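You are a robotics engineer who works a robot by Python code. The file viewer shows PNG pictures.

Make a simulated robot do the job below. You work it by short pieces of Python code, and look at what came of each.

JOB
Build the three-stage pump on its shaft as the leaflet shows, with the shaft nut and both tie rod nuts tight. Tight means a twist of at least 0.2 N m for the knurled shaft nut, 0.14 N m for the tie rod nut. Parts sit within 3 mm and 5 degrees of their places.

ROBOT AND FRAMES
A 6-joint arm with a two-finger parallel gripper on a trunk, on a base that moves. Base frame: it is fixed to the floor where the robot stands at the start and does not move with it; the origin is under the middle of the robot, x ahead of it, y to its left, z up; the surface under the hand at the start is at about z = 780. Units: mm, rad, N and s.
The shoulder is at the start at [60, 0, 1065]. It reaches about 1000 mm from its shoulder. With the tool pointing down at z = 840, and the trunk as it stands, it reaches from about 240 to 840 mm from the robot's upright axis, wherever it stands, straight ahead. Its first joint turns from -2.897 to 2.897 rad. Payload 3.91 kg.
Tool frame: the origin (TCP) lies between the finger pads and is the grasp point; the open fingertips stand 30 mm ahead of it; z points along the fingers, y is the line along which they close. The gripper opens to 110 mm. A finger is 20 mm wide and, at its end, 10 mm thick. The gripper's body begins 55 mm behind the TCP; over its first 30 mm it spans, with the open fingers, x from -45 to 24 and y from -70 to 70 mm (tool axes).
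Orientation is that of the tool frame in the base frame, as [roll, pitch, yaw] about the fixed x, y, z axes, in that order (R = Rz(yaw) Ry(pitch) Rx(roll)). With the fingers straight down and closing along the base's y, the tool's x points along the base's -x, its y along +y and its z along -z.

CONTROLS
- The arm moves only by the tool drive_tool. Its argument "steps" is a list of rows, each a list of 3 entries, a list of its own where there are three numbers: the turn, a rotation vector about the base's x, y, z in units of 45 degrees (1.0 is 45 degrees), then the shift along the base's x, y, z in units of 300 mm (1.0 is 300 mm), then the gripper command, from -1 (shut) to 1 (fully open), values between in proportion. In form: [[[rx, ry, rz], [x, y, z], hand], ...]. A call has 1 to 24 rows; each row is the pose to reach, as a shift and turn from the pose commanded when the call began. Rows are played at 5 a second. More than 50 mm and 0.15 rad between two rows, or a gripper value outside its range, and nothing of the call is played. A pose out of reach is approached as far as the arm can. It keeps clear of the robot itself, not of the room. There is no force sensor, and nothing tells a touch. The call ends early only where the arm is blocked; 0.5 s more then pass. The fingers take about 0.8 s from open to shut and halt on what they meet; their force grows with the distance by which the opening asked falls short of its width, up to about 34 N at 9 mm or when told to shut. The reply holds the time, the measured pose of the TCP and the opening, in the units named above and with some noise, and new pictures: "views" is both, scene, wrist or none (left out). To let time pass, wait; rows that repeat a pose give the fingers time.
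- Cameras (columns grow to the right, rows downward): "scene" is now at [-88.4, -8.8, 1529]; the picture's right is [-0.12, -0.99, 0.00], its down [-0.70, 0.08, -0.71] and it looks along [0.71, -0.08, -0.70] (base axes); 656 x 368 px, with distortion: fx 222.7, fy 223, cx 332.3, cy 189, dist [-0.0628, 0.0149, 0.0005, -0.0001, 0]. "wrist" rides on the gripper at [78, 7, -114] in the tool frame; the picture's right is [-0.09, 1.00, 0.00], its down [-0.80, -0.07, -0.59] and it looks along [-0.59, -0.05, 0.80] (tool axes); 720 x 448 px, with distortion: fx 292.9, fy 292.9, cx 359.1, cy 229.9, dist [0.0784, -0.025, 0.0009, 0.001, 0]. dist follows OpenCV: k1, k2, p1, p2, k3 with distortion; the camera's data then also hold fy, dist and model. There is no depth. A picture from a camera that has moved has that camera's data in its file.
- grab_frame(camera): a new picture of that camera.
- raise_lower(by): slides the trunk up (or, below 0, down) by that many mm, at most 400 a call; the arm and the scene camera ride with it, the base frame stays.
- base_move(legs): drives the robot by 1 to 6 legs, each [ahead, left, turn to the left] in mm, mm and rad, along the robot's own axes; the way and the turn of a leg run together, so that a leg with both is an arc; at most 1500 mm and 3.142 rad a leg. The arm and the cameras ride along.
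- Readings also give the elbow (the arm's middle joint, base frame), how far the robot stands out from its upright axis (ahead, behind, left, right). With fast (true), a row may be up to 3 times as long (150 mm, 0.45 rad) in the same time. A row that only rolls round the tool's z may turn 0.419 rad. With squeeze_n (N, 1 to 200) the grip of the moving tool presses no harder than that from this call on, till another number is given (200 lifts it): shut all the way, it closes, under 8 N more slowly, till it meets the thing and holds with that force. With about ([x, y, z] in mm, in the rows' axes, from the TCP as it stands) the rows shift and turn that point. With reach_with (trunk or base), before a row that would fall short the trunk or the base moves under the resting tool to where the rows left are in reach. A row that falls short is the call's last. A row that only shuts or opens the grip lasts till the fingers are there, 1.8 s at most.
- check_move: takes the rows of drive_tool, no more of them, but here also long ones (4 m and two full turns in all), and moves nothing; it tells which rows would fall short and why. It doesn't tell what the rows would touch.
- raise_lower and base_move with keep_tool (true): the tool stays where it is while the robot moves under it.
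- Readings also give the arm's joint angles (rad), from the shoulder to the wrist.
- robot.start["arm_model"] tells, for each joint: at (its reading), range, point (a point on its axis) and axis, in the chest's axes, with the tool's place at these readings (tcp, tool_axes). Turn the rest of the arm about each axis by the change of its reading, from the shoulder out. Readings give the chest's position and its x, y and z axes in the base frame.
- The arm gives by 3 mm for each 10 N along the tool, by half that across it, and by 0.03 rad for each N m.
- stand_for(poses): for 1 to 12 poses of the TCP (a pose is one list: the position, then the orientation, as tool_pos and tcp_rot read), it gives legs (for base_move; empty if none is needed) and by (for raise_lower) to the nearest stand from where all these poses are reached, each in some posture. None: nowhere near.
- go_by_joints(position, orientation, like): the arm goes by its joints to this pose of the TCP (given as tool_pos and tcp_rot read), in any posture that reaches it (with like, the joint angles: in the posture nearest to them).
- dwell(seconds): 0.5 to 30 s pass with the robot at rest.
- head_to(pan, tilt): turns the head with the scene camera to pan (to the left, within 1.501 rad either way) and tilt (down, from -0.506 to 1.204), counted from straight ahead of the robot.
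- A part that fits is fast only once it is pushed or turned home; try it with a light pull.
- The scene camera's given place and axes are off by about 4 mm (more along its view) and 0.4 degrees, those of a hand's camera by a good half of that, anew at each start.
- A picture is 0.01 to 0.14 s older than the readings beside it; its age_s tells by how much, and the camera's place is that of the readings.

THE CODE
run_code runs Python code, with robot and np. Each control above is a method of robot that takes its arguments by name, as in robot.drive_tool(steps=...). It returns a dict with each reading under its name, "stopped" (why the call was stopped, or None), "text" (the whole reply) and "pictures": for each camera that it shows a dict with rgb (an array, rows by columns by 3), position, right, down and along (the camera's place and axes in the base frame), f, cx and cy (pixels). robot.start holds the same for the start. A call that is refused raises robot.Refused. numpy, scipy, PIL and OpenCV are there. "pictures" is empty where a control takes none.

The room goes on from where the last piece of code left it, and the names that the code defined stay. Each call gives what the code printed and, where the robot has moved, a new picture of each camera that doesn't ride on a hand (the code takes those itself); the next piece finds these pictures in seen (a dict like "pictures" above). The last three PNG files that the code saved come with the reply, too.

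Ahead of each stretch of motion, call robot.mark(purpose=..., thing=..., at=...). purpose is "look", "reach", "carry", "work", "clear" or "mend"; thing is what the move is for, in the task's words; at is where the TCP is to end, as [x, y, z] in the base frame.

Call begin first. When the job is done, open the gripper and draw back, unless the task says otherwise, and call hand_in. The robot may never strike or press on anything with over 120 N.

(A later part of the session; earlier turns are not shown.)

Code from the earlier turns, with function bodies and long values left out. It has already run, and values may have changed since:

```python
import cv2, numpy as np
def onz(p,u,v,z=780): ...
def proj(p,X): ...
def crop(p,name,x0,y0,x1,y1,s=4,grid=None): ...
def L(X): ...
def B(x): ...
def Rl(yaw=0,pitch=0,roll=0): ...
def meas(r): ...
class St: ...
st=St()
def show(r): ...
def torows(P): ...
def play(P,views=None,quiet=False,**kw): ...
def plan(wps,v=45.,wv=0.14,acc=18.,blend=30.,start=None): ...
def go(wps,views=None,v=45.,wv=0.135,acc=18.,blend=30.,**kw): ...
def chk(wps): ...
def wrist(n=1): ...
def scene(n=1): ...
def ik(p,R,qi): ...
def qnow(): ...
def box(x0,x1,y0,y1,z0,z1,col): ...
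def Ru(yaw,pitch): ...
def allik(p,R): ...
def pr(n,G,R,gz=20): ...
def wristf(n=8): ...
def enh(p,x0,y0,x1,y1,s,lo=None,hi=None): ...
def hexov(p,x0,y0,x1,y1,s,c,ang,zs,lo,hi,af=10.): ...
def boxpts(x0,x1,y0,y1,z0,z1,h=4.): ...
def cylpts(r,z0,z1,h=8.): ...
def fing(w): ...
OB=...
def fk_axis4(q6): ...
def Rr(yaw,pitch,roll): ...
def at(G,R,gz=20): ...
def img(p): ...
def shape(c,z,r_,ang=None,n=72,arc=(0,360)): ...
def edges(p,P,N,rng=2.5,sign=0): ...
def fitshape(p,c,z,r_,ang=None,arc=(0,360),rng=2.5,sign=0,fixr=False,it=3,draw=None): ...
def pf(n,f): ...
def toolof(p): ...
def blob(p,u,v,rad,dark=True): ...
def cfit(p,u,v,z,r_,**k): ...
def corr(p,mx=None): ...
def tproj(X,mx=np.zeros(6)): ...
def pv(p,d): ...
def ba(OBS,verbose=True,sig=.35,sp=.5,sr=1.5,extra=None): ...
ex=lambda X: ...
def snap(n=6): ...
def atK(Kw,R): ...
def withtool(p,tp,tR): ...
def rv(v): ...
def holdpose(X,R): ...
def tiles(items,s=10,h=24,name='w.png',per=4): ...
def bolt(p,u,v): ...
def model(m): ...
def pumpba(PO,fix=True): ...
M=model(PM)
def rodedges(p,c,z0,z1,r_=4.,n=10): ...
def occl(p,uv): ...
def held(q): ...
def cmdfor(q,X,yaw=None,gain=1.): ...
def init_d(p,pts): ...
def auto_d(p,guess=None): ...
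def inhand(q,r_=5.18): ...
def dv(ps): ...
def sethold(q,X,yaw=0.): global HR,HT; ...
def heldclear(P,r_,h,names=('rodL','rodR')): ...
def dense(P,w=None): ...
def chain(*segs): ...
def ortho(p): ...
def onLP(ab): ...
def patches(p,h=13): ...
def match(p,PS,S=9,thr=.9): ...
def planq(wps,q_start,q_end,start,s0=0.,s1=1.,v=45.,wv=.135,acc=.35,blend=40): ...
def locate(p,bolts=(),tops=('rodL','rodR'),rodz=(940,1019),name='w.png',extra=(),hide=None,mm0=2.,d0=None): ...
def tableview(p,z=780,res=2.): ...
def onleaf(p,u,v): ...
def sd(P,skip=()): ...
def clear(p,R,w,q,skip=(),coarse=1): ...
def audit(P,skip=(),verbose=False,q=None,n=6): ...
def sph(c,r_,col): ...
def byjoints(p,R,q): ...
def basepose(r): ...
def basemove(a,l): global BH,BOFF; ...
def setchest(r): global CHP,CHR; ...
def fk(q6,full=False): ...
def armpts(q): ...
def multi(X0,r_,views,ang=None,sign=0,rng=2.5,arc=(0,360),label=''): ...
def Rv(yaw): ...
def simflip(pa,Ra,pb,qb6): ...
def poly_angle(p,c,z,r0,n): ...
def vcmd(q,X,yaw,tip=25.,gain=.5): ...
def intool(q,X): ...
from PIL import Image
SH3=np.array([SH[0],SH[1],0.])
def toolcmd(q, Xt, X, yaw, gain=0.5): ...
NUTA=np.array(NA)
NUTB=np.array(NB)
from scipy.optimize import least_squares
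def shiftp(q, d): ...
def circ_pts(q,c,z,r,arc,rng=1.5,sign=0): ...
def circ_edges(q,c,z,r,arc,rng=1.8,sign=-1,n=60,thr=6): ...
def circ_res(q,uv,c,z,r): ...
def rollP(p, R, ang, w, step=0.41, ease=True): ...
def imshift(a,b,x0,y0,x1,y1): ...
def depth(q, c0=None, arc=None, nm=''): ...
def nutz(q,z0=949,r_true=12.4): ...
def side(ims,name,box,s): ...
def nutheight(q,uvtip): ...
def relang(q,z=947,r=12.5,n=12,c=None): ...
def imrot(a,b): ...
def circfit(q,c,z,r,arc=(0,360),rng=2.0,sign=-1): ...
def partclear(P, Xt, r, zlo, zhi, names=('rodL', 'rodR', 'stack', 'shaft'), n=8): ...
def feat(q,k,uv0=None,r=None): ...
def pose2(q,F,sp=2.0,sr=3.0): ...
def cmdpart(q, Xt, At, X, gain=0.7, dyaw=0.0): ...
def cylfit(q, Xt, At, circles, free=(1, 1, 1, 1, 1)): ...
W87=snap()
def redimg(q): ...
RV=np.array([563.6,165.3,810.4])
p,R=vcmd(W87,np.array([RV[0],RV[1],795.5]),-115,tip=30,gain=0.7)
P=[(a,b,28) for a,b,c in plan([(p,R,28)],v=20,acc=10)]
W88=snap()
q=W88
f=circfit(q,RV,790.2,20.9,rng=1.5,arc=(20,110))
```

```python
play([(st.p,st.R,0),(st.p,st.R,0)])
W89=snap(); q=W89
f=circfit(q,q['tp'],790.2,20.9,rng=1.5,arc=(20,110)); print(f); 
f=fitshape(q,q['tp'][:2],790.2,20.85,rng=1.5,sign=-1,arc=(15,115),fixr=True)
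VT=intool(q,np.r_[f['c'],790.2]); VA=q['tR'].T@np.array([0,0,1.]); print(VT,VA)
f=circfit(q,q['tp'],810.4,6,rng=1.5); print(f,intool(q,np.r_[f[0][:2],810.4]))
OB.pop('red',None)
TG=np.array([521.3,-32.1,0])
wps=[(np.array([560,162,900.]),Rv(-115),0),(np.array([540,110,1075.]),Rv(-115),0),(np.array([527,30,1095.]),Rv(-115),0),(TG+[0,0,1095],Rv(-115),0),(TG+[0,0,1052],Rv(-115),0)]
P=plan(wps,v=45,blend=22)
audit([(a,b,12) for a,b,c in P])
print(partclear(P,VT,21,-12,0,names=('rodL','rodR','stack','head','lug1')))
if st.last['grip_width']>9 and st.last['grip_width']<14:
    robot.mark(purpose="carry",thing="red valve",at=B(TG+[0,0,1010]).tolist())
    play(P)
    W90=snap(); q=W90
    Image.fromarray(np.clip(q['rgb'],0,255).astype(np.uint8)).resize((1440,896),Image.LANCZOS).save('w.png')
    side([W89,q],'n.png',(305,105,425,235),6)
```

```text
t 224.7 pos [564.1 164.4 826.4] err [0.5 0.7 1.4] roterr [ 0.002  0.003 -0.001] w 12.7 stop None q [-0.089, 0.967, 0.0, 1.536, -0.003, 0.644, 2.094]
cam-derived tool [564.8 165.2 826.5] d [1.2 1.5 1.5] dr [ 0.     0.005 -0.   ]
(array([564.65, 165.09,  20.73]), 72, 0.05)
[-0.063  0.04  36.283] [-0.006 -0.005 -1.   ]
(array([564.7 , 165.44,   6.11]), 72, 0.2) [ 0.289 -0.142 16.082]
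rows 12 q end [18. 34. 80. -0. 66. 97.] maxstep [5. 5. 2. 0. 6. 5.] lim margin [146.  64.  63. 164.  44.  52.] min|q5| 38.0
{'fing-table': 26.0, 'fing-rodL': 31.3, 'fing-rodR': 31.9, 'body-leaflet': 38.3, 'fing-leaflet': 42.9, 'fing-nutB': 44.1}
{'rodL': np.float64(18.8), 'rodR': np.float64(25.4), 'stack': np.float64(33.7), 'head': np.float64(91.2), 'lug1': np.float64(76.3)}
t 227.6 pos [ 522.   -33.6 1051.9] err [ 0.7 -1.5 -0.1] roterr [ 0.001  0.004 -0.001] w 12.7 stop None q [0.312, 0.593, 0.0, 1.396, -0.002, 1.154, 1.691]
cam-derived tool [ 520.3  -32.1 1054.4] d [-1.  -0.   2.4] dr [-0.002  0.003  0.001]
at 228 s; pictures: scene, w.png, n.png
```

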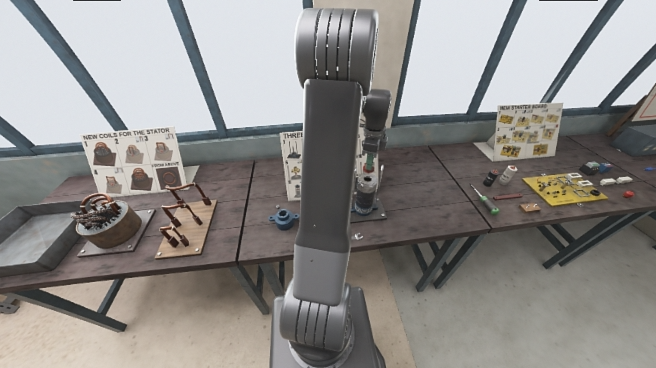

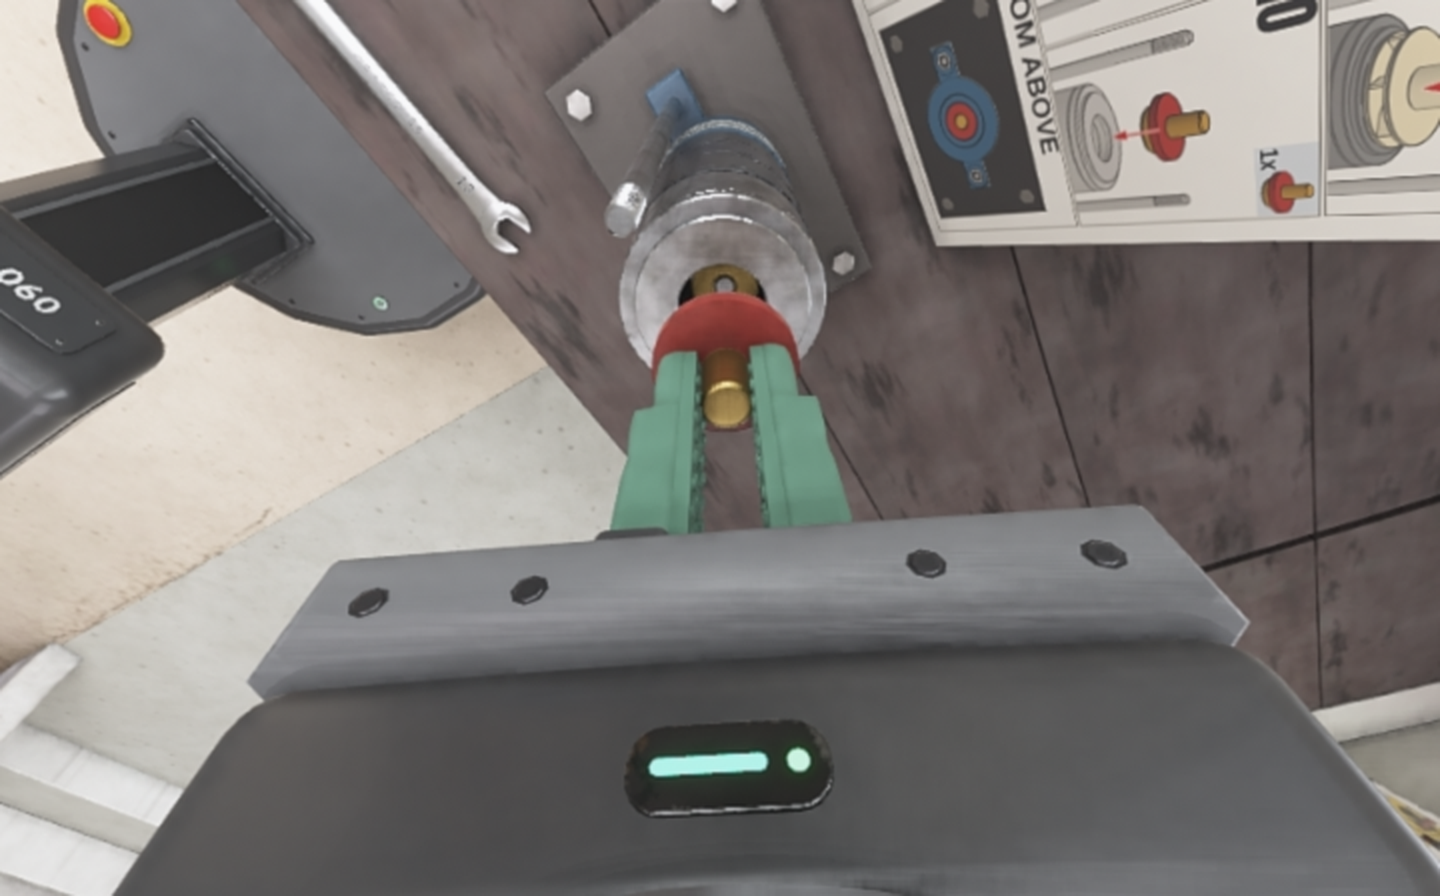

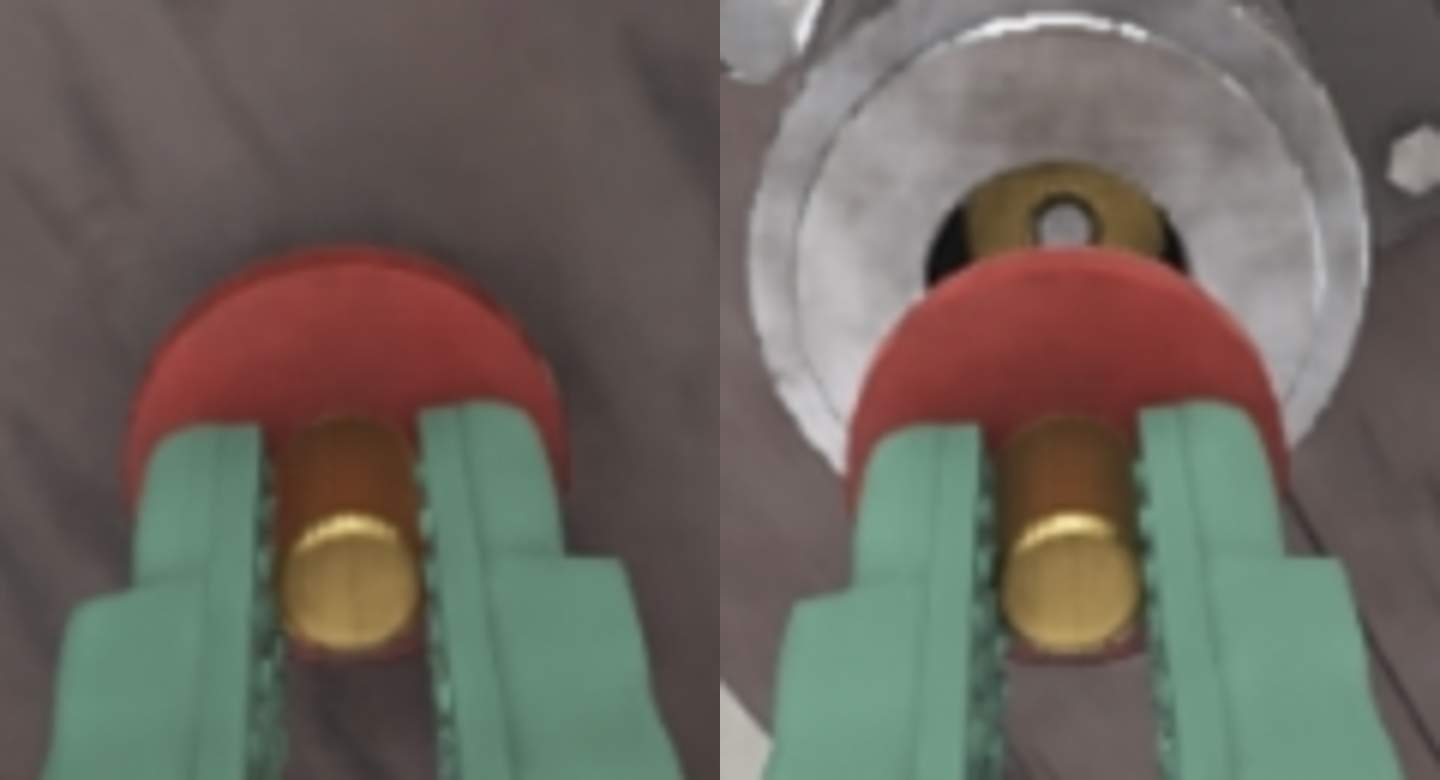

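```python
def onseat(q,arcs=((-40,20),(115,170)),z=966.0,r=36.25,name=''):
    # shift the picture's pose so that the seat's rim lies at TG, z (scale from its radius, softly)
    f=circfit(q,TG,z,r,arc=(arcs[0][0],arcs[0][1]),rng=3)
    c=TG[:2].copy()
    for k in range(3):
        uv=np.vstack([circ_edges(q,c,z,r,a,rng=3.0 if k==0 else 1.3,sign=-1,n=30) for a in arcs]+[circ_edges(q,c,z,r,(30,100),rng=3.0 if k==0 else 1.3,sign=-1,n=12)])
        so=least_squares(lambda x:circ_res(q,uv,x[:2],z,x[2]),[*c,r],loss='cauchy',f_scale=0.2); c=so.x[:2]
    print(name,'rim',np.round(so.x,2),len(uv),np.round(np.median(abs(so.fun)),2))
    return so.x
q=W90
x=onseat(q)
print('hole',circfit(q,x,969.5,15.7,arc=(-10,140),sign=1))
F={k:feat(q,k) for k in ('bLN','bRF')}; F['rodL']=feat(q,'rodL',(309.8,111.5)); F['shaft']=feat(q,'shaft',(362.2,142.2),r=3.1)
Q90=pose2(q,F); x=onseat(Q90)
print('hole',circfit(Q90,x,969.5,15.7,arc=(-10,140),sign=1))
print('valve',Q90['tp']+Q90['tR']@VT,Q90['tR']@VA)
```

```text
rim [518.79 -33.77  36.66] 72 0.1
hole (array([518.77, -33.29,  15.7 ]), 72, 0.07)
pose2 [ 1.92  1.44 -1.25 -1.09 -2.27  0.12] res px [ 0.16  0.01 -0.08 -0.   -0.09  0.    0.11 -0.05]
 rim [521.16 -31.98  36.42] 72 0.1
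hole (array([521.12, -31.49,  15.59]), 72, 0.07)
valve [ 522.223  -30.859 1016.824] [-0.006 -0.     1.   ]
at 228 s; pictures: none, as the robot has not moved
```

```python
TG=np.array([521.15,-31.85,0])
p,R=cmdpart(Q90,VT,VA,TG+[0,0,985.0],gain=0.6)
play(plan([(p,R,0)],v=16,acc=9))
W91=snap(); q=W91
x=onseat(q,arcs=((-25,20),(115,155)))
print('valve',q['tp']+q['tR']@VT)
uv=proj(shiftp(q,[1,2,0,-2,-3,0]),B(M['rodL']))[0]
F={k:feat(q,k) for k in ('bLN','bRF')}; F['rodL']=feat(q,'rodL',uv); print(uv,F['rodL'])
Q91=pose2(q,F); x=onseat(Q91,arcs=((-25,20),(115,155)))
print('valve',Q91['tp']+Q91['tR']@VT,Q91['tR']@VA)
side([q],'n.png',(280,100,440,240),7)
```

```text
t 228.9 pos [ 520.9  -33.2 1020.2] err [ 0.6 -0.1  0. ] roterr [ 0.001  0.    -0.001] w 12.7 stop None q [0.314, 0.634, 0.0, 1.435, -0.002, 1.077, 1.689]
cam-derived tool [ 520.8  -32.1 1020.6] d [0.5 0.9 0.5] dr [-0.001  0.001  0.002]
 rim [521.   -32.21  36.02] 72 0.11
valve [520.716 -32.26  984.344]
[300.74  134.539] [302.16 132.69]
pose2 [ 0.29  1.78  0.64 -5.22 -3.02 -0.2 ] res px [ 0.1  -0.02  0.08  0.1  -0.07 -0.03]
 rim [521.33 -30.97  36.14] 72 0.11
valve [521.113 -30.672 984.988] [-0.006  0.003  1.   ]
at 229 s; pictures: scene, n.png
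```

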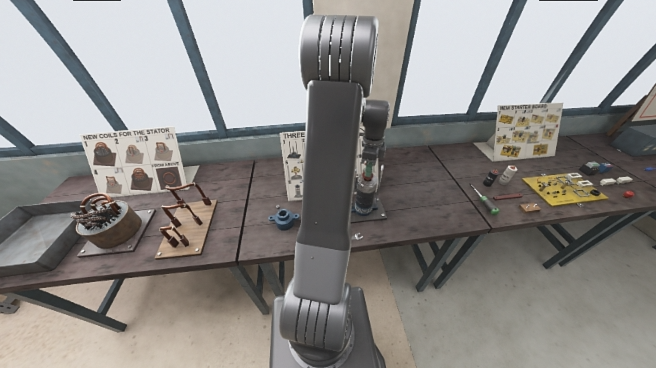

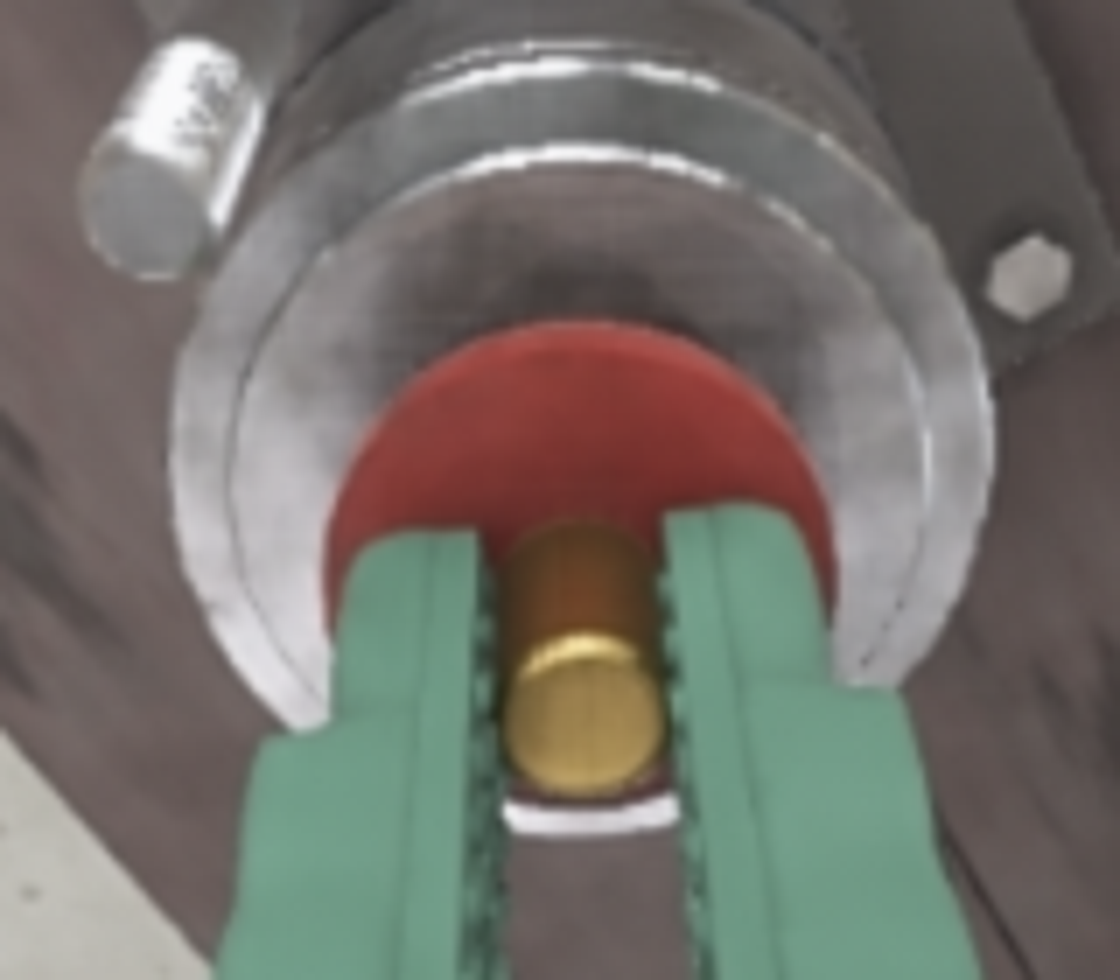

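```python
p=st.p+[0.15,0,-12.3]
play([(p+[0,0,7],st.R,0),(p+[0,0,2.5],st.R,0),(p,st.R,0)])
W92=snap(); q=W92
x=onseat(q,arcs=((-25,20),(115,155)))
print('valve',q['tp']+q['tR']@VT)
side([W91,q],'n.png',(290,100,430,240),5)
```

```text
t 229.7 pos [ 522.7  -33.3 1007.5] err [ 2.2 -0.2 -0.4] roterr [ 0.001  0.    -0.001] w 12.7 stop None q [0.314, 0.651, 0.0, 1.445, -0.003, 1.049, 1.691]
cam-derived tool [ 520.1  -32.8 1008.4] d [-0.4  0.3  0.5] dr [-0.002  0.001  0.001]
 rim [520.36 -31.72  35.83] 72 0.1
valve [519.979 -32.94  972.131]
at 230 s; pictures: scene, n.png
```

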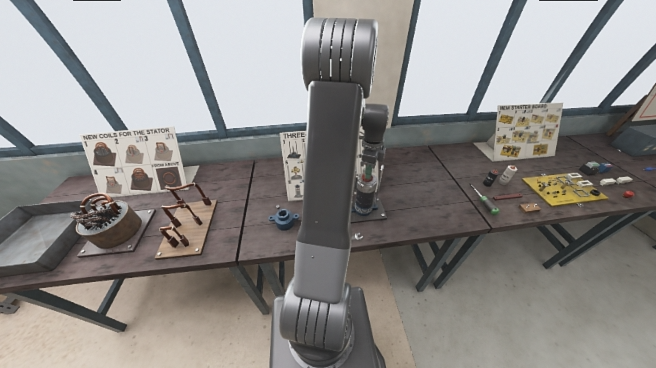

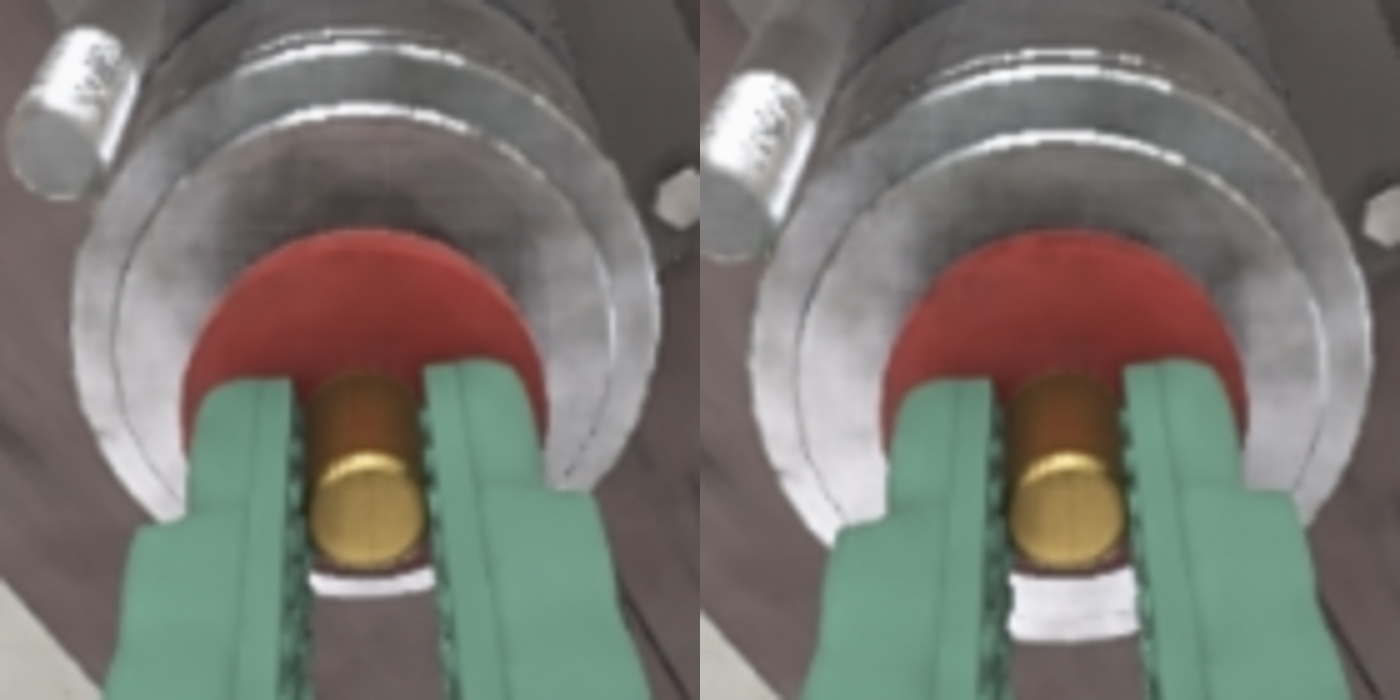

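```python
p=st.p+[0,0,-2.0]
play([(p,st.R,0)])
W93=snap(); q=W93
x=onseat(q,arcs=((-25,20),(115,155)))
print('valve',q['tp']+q['tR']@VT)
robot.mark(purpose="clear",thing="red valve",at=B(p+[0,0,50]).tolist())
play([(p+[0,0,0.7],st.R,34),(p+[0,0,16],st.R,34),(p+[0,0,48],st.R,40)])
W94=snap(); q=W94
x=onseat(q,arcs=((-40,20),(115,300)))
side([q],'n.png',(290,80,430,220),7)
```

```text
t 230.2 pos [ 521.6  -32.7 1006.9] err [1.1 0.4 1. ] roterr [-0.001  0.001 -0.001] w 12.7 stop None q [0.314, 0.653, 0.0, 1.449, -0.003, 1.044, 1.691]
cam-derived tool [ 519.2  -32.  1007.8] d [-1.3  1.1  1.9] dr [-0.003  0.001 -0.   ]
 rim [519.8  -31.81  36.1 ] 71 0.09
valve [518.998 -32.205 971.54 ]
t 232.1 pos [ 522.3  -34.  1055.6] err [ 1.8 -0.9  1.7] roterr [ 0.004  0.004 -0.001] w 40.0 stop None q [0.318, 0.592, 0.0, 1.389, 0.002, 1.168, 1.686]
cam-derived tool [ 520.2  -33.1 1054.3] d [-0.3 -0.   0.5] dr [0.004 0.004 0.001]
 rim [520.66 -31.21  36.21] 72 0.12
at 232 s; pictures: scene, n.png
```

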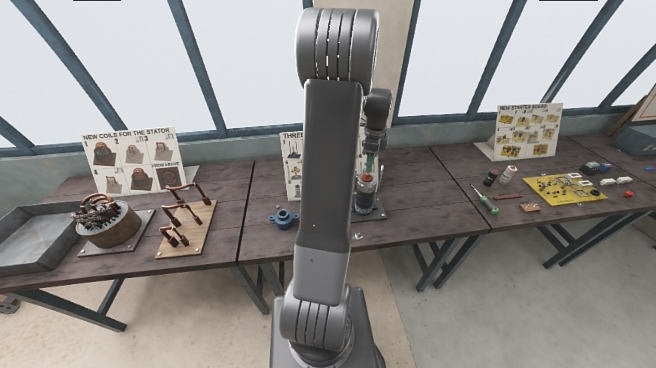

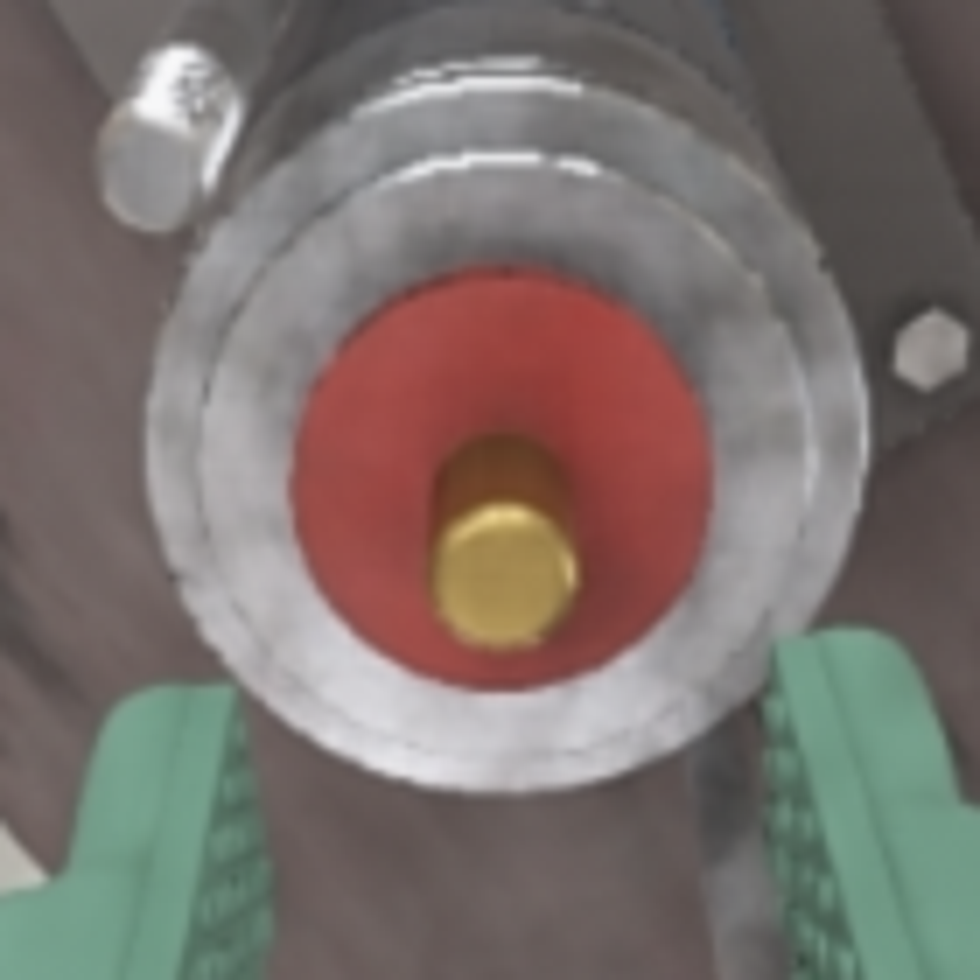

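```python
x0=x.copy()
for z in (972,974): print(z,circfit(redimg(q),x0,z,20.8,rng=2,arc=(140,350)))
for z in (992,994): print(z,circfit(q,x0,z,6,rng=2,arc=(140,350)))
OB['valve']=(521.3,-32.1,6,994)
HC=np.array([498.6,299,0])
wps=[(np.array([520,-33,1080.]),Rv(-112),44),(np.array([510,110,1085.]),Rv(-70),60),(np.array([500,285,1010.]),Rv(-10),66),(HC+[0,0,915],Rv(-2.3),66)]
P=plan(wps,v=48,blend=22)
audit(P)
robot.mark(purpose="reach",thing="blue pump head",at=B(HC+[0,0,860]).tolist())
play(P)
W95=snap(); q=W95
Image.fromarray(np.clip(q['rgb'],0,255).astype(np.uint8)).resize((1440,896),Image.LANCZOS).save('w.png')
crop(q,'n.png',255,85,470,220,7,False)
```

```text
972 (array([518.41, -44.74,  10.07]), 4, 0.02)
974 (array([519.55, -42.78,  11.24]), 23, 0.53)
992 (array([520.56, -31.28,   6.36]), 72, 0.14)
994 (array([520.99, -30.52,   6.29]), 72, 0.14)
rows 18 q end [-23.  41.  97.  -0.  42.  25.] maxstep [3. 5. 2. 0. 6. 5.] lim margin [141.  77.  55. 164.  46.  77.] min|q5| 42.0
{'fing-rodL': 32.2, 'fing-rodR': 32.6, 'fing-headtop': 38.3, 'fing-valve': 43.3, 'fing-head': 59.0, 'fing-lug1': 63.0}
t 236.5 pos [499.9 300.1 915.4] err [1.3 1.1 0.4] roterr [-0.     0.006 -0.001] w 65.4 stop None q [-0.396, 0.717, 0.0, 1.691, 0.005, 0.738, 0.429]
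cam-derived tool [499.5 300.9 917. ] d [0.9 1.9 2. ] dr [0.001 0.005 0.002]
at 237 s; pictures: scene, w.png, n.png
```

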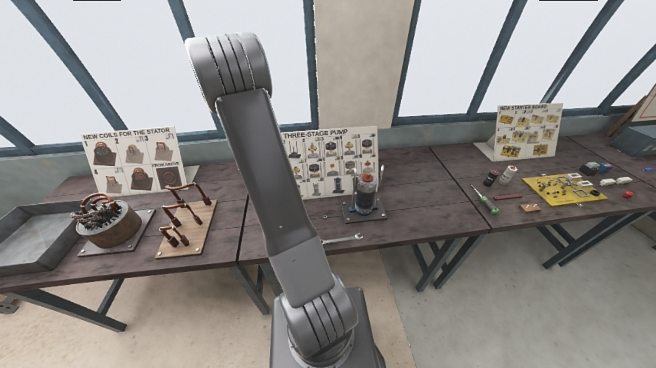

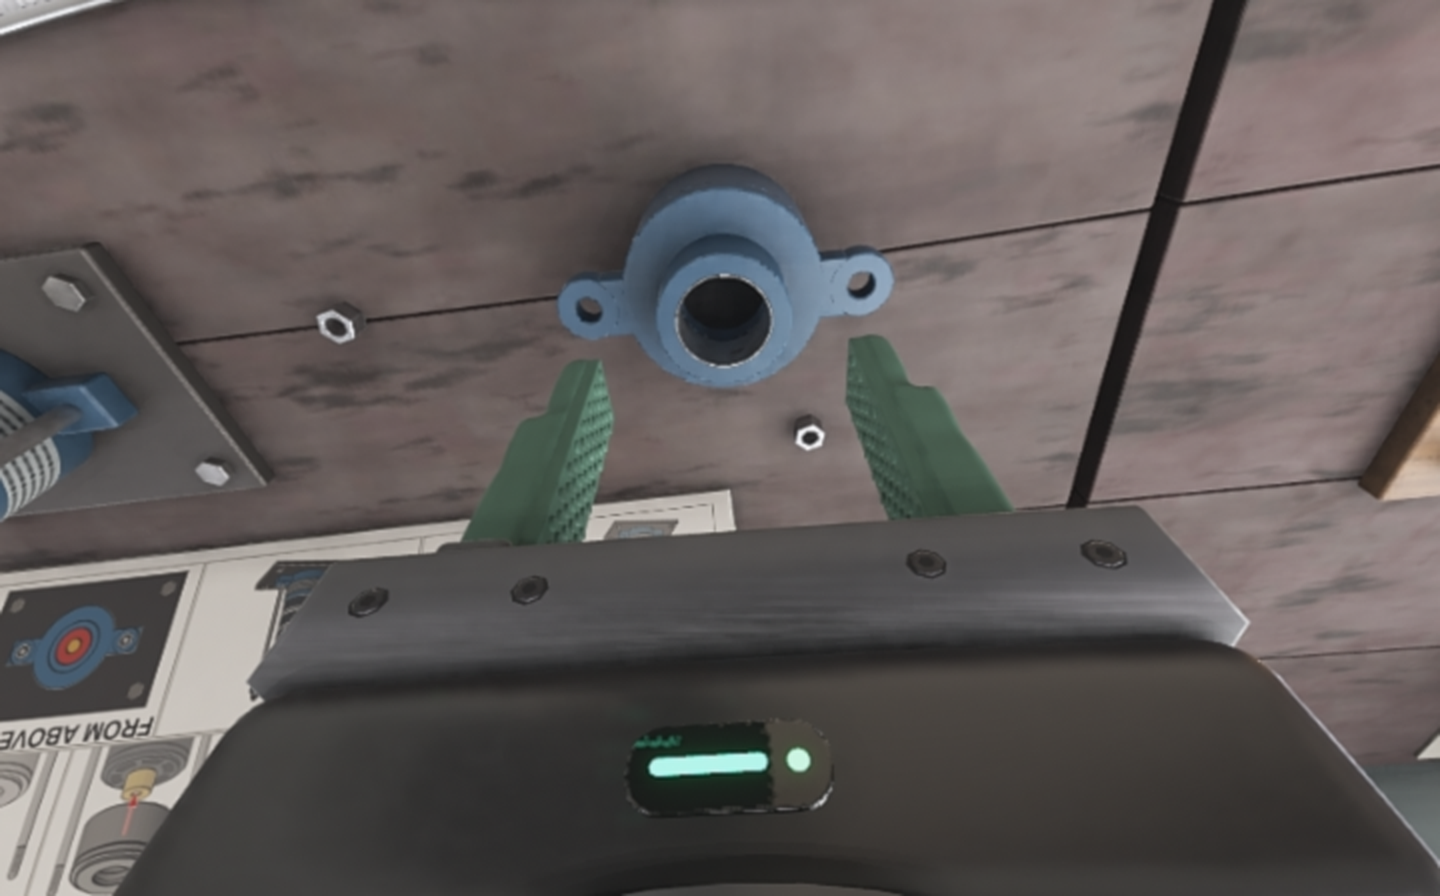

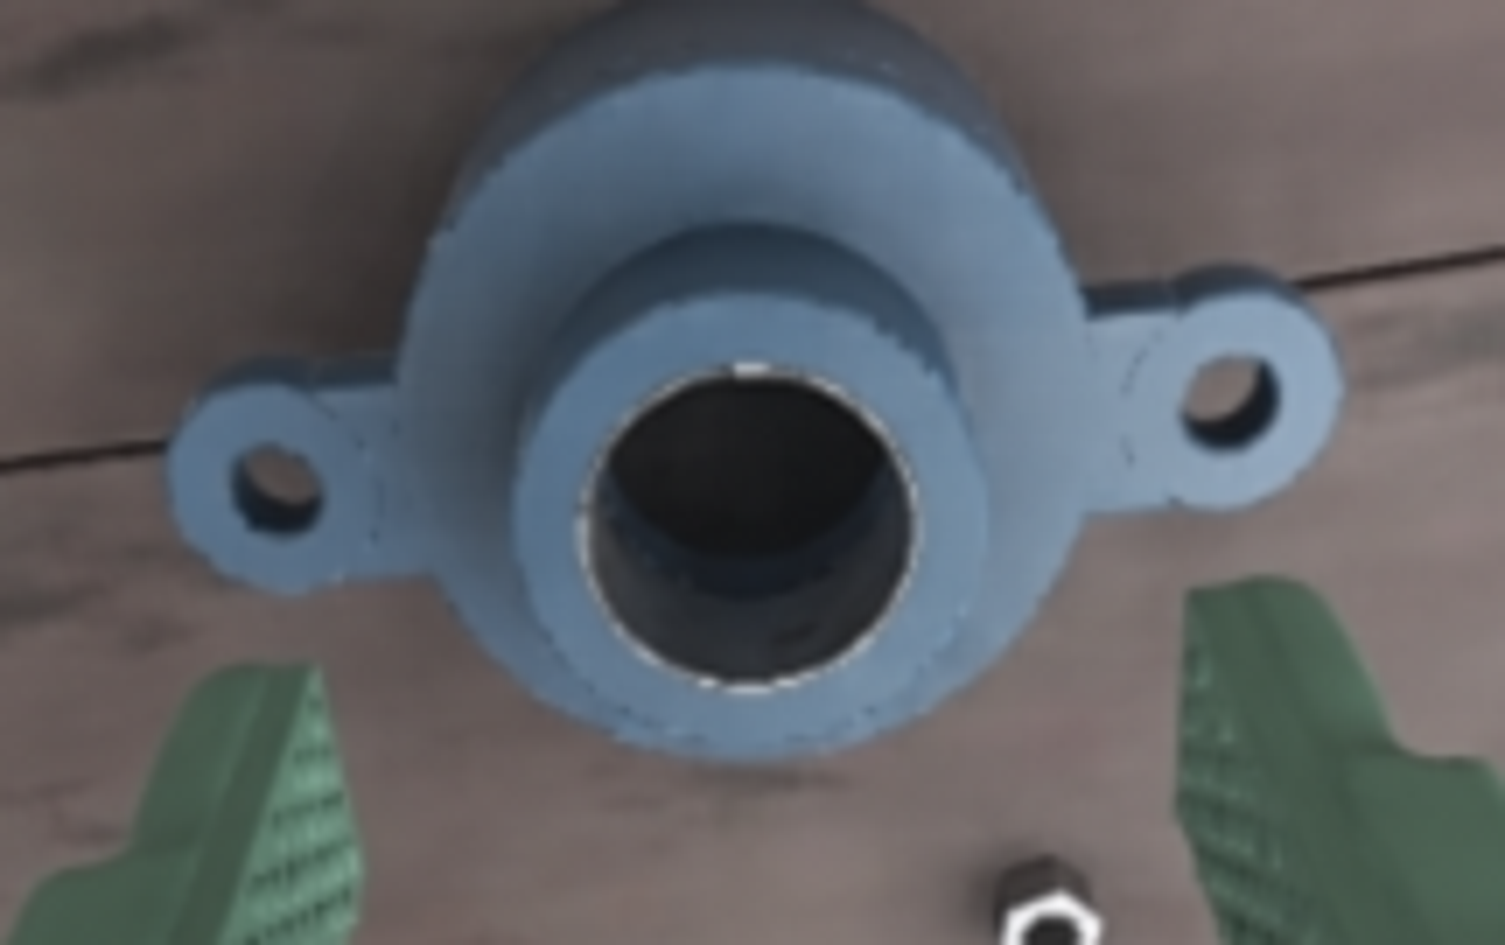

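```python
def lugs(q,uv1,uv2,z0):
    z=z0
    for k in range(3):
        a=circfit(q,L(onz(q,*uv1,z)),z,11.5,rng=1.5,sign=-1,arc=LA[0])[0] if False else None
        c1=L(onz(q,*uv1,z));c2=L(onz(q,*uv2,z)); d=np.linalg.norm(c1-c2)
        cz=L(q['position'])[2]; z=cz-(cz-z)*100/d
    c1=L(onz(q,*uv1,z));c2=L(onz(q,*uv2,z))
    return c1,c2
u1=(255+279/7-.5,85+490/7-.5);u2=(255+1230/7-.5,85+401/7-.5)
c1,c2=lugs(q,u1,u2,821); print(c1,c2,(c1+c2)/2,np.degrees(np.arctan2(*(c2-c1)[1::-1])))
print(circfit(q,c1,c1[2],5,rng=1.2,sign=1),circfit(q,c2,c2[2],5,rng=1.2,sign=1))
for z in (838,842,846):
    print(z,circfit(q,L(onz(q,255+749/7-.5,85+530/7-.5,z)),z,16,rng=1.5,sign=1),circfit(q,L(onz(q,255+749/7-.5,85+525/7-.5,z)),z,23,rng=1.5,sign=-1,arc=(110,250)))
print('neck foot',L(onz(q,255+745/7-.5,85+222/7-.5,c1[2])),'body front',L(onz(q,255+742/7-.5,85+62/7-.5,c1[2])),'bottom front',L(onz(q,720/2,164/2,778.3)))
print('lug front top/bottom',L(onz(q,255+1235/7-.5,85+292/7-.5,c1[2])),[L(onz(q,255+1230/7-.5,85+262/7-.5,c1[2]-t)) for t in (6,8,10)])
print('nutA',L(onz(q,809/2-.25,437/2-.25,788.9)),'nutB',L(onz(q,337/2-.25,327/2-.25,788.9)),NUTA,NUTB)
```

```text
[499.137 250.8   820.556] [502.739 350.735 820.556] [500.938 300.767 820.556] 87.93579032577361
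(array([499.14, 250.59,   4.96]), 72, 0.1) (array([502.96, 350.77,   5.04]), 72, 0.07)
838 (array([503.29, 300.43,  15.94]), 72, 0.07) (array([503.01, 300.46,  23.1 ]), 72, 0.13)
842 (array([501.61, 300.6 ,  15.61]), 72, 0.06) (array([501.34, 300.62,  22.61]), 72, 0.12)
846 (array([499.93, 300.77,  15.28]), 72, 0.06) (array([499.61, 300.79,  22.08]), 72, 0.12)
neck foot [478.471 303.251 820.556] body front [464.335 304.727 820.556] bottom front [464.855 304.602 778.3  ]
lug front top/bottom [491.736 350.982 820.556] [array([490.635, 351.622, 814.556]), array([491.265, 352.021, 812.556]), array([491.895, 352.421, 810.556])]
nutA [588.667 333.064 788.9  ] nutB [505.701 134.255 788.9  ] [586.501 332.448 789.115] [503.152 135.02  788.769]
at 237 s; pictures: none, as the robot has not moved
```

```python
HC=np.array([501.0,300.7,820.56])
p,R=vcmd(W95,np.array([HC[0],HC[1],825.0]),-2.1,tip=30,gain=0.7)
P=[(a,b,62) for a,b,c in plan([(p,R,62)],v=26,acc=13)]
play(P)
W96=snap(); q=W96
def lugfit(q,c1,c2,z,r=5.0,rng=2.0):
    a=circfit(q,c1,z,r,rng=rng,sign=1); b=circfit(q,c2,z,r,rng=rng,sign=1)
    ua=proj(q,B(np.r_[a[0][:2],z]))[0]; ub=proj(q,B(np.r_[b[0][:2],z]))[0]
    A,Bq_=lugs(q,ua,ub,z); print('lugs',a,b,'->',A,Bq_); return A,Bq_
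A,Bb=lugfit(q,c1,c2,820.56); print(intool(q,A),intool(q,Bb))
crop(q,'n.png',235,105,490,260,6,False)
```

```text
t 237.7 pos [499.8 300.  853.4] err [-0.4  1.2  0.4] roterr [ 0.     0.004 -0.003] w 61.9 stop None q [-0.396, 0.85, 0.0, 1.703, -0.002, 0.586, 0.433]
cam-derived tool [501.7 299.1 853.8] d [1.6 0.3 0.8] dr [-0.     0.002 -0.003]
lugs (array([499.68, 249.66,   5.2 ]), 35, 0.08) (array([503.38, 349.61,   5.13]), 72, 0.07) -> [499.666 249.671 820.587] [503.365 349.602 820.587]
[  0.187 -49.418  33.276] [ 0.413 50.582 33.189]
at 238 s; pictures: scene, n.png
```

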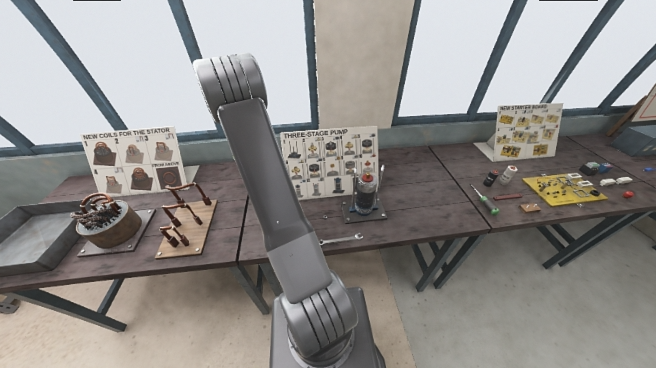

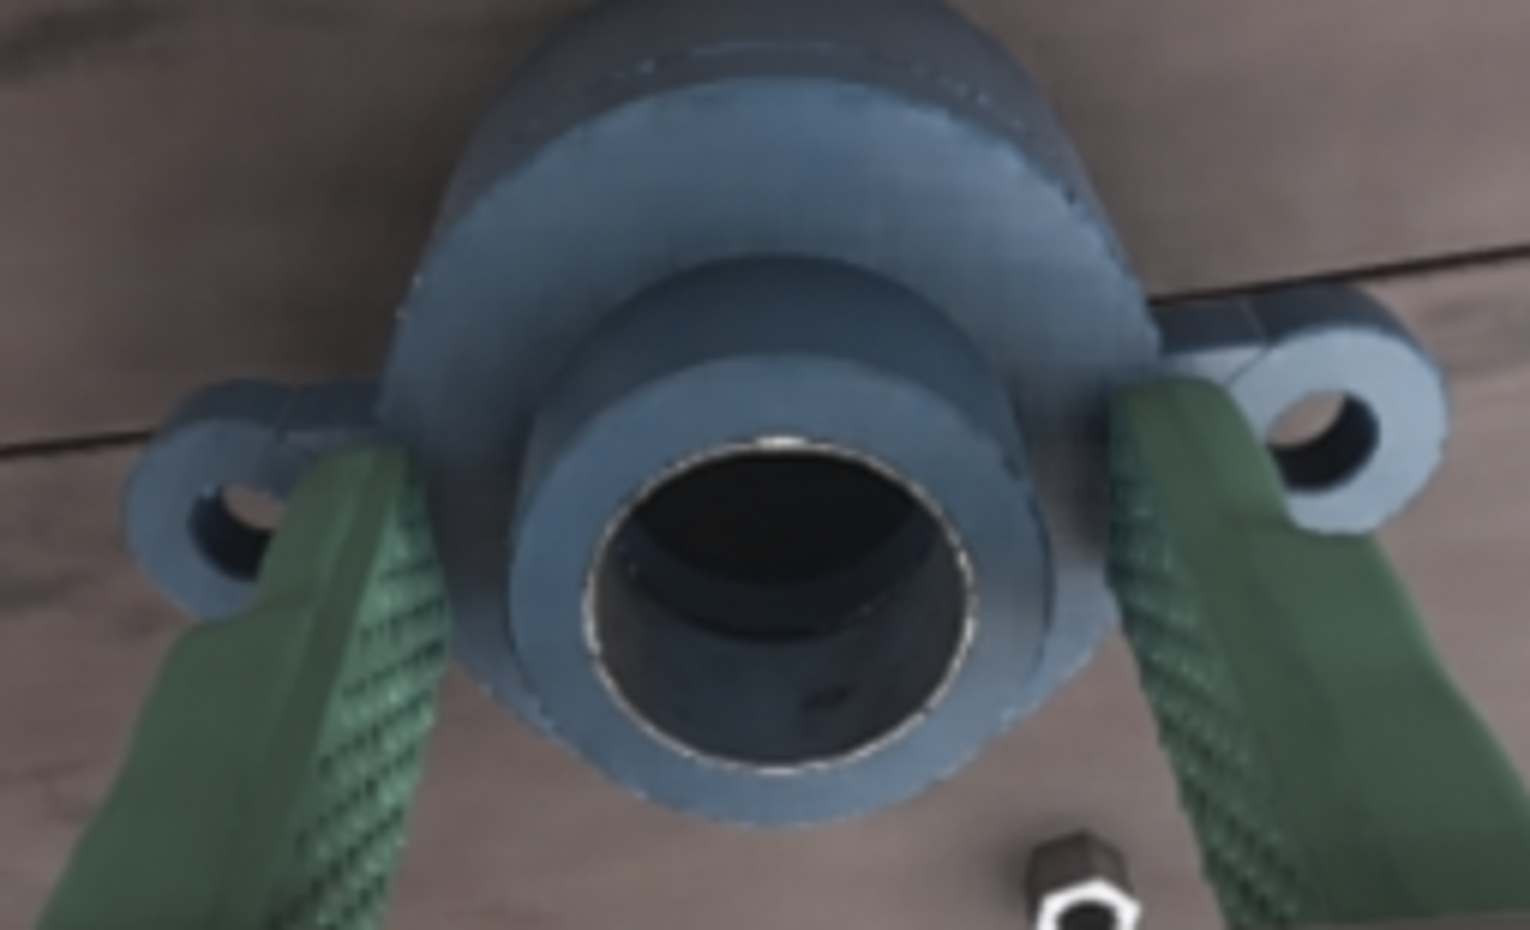

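```python
p=st.p+[0,0.5,0]
play([(p,st.R,0),(p,st.R,0)])
W97=snap(); q=W97
A,Bb=lugfit(q,A,Bb,820.56); H1,H2=intool(q,A),intool(q,Bb); print(H1,H2)
HA=q['tR'].T@np.array([0,0,1.]); HT=(H1+H2)/2; print(HT,HA)
for k in ('head','lug1','lug2','headtop'): OB.pop(k,None)
wps=[(np.array([498,296,930.]),Rv(-2),0),(np.array([500,190,1100.]),Rv(-1),0),(np.array([515,60,1120.]),Rv(0.4),0),(SH3+[0,0,1120],Rv(0.4),0),(SH3+[0,0,1092],Rv(0.4),0)]
P=plan(wps,v=42,blend=20)
audit([(a,b,45) for a,b,c in P])
print('body',partclear(P,HT,37,-42.3,0,names=('rodL','rodR','stack','valve')))
print('lugs',partclear(P,H1,12,-10,0,names=('rodL','rodR','stack','valve')),partclear(P,H2,12,-10,0,names=('rodL','rodR','stack','valve')))
crop(q,'n.png',235,105,490,260,6,False)
```

```text
t 238.9 pos [500.9 300.1 853.3] err [0.7 0.8 0.3] roterr [0.    0.004 0.   ] w 45.7 stop None q [-0.396, 0.85, 0.0, 1.702, -0.003, 0.588, 0.429]
cam-derived tool [500.9 299.7 854.1] d [0.7 0.4 1. ] dr [-0.003  0.001  0.004]
lugs (array([498.55, 249.7 ,   5.07]), 60, 0.22) (array([502.39, 349.56,   5.17]), 72, 0.07) -> [498.6   249.662 820.463] [502.443 349.588 820.463]
[  0.801 -49.933  33.777] [ 0.232 50.065 33.465]
[ 0.517  0.066 33.621] [-0.003 -0.003 -1.   ]
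rows 15 q end [ 18.  31.  77.  -0.  72. -19.] maxstep [5. 5. 3. 0. 6. 6.] lim margin [141.  71.  54. 164.  40. 147.] min|q5| 35.0
{'fing-rodR': 40.8, 'fing-rodL': 40.8, 'fing-table': 54.0, 'fing-valve': 69.9, 'fing-nutA': 81.0, 'fing-stack': 92.0}
body {'rodL': np.float64(8.9), 'rodR': np.float64(9.1), 'stack': np.float64(46.1), 'valve': np.float64(22.1)}
lugs {'rodL': np.float64(48.7), 'rodR': np.float64(24.7), 'stack': np.float64(78.2), 'valve': np.float64(63.2)} {'rodL': np.float64(25.0), 'rodR': np.float64(87.7), 'stack': np.float64(78.5), 'valve': np.float64(63.0)}
at 239 s; pictures: scene, n.png
```

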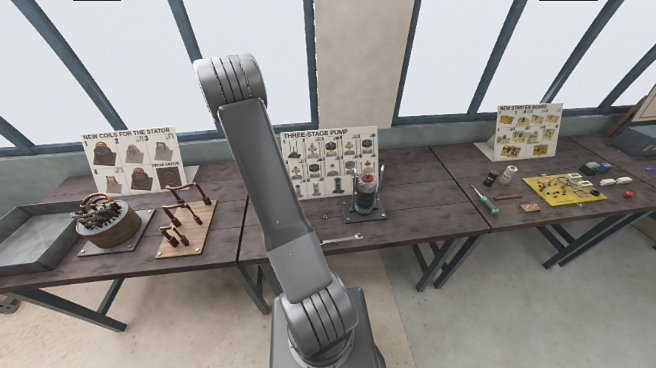

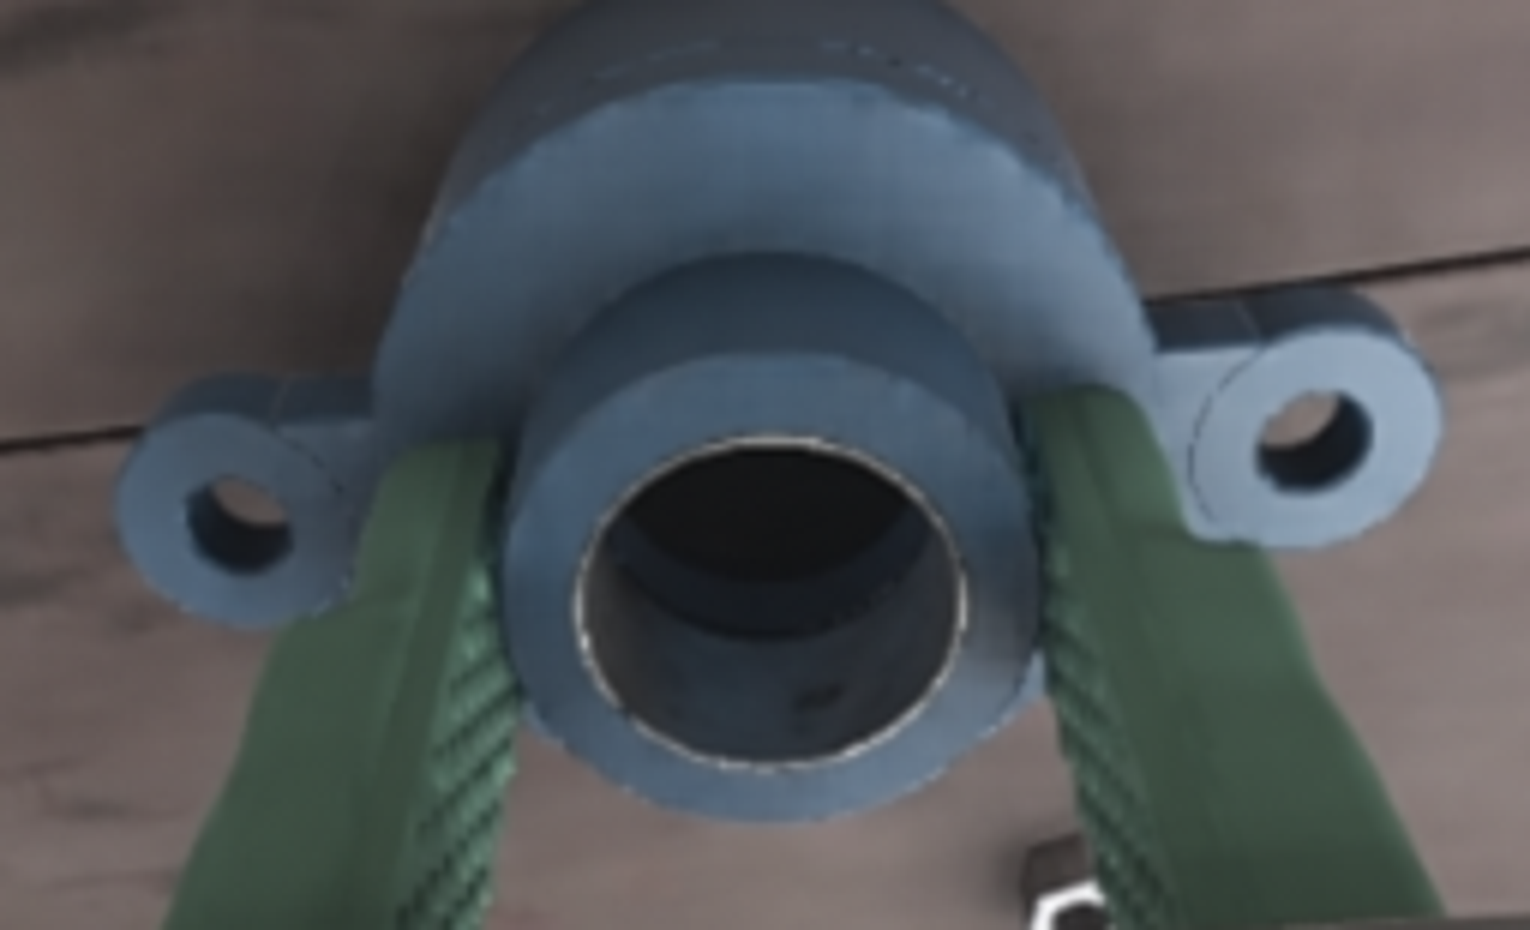

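```python
wps=[(np.array([498,296,930.]),Rv(-2),0),(np.array([500,190,1100.]),Rv(-1),0),(np.array([515,60,1122.]),Rv(0.2),0),(SH3+[0,-0.5,1120],Rv(0.2),0),(SH3+[0,-0.5,1108],Rv(0.2),0)]
P=plan(wps,v=42,blend=10)
print('body',partclear(P,HT,37,-42.3,0,names=('rodL','rodR','stack','valve')))
robot.mark(purpose="carry",thing="blue pump head",at=B(SH3+[0,0,1042]).tolist())
play(P)
W98=snap(); q=W98
Image.fromarray(np.clip(q['rgb'],0,255).astype(np.uint8)).resize((1440,896),Image.LANCZOS).save('w.png')
crop(q,'n.png',235,105,490,260,6,False)
```

```text
body {'rodL': np.float64(12.8), 'rodR': np.float64(12.1), 'stack': np.float64(62.1), 'valve': np.float64(38.1)}
t 242.9 pos [ 523.3  -32.8 1109.7] err [1.3 0.2 1.7] roterr [-0.004  0.008 -0.006] w 45.7 stop None q [0.311, 0.534, 0.0, 1.314, -0.005, 1.299, -0.314]
cam-derived tool [ 522.8  -32.4 1109.2] d [0.8 0.7 1.2] dr [-0.004  0.005 -0.002]
at 243 s; pictures: scene, w.png, n.png
```

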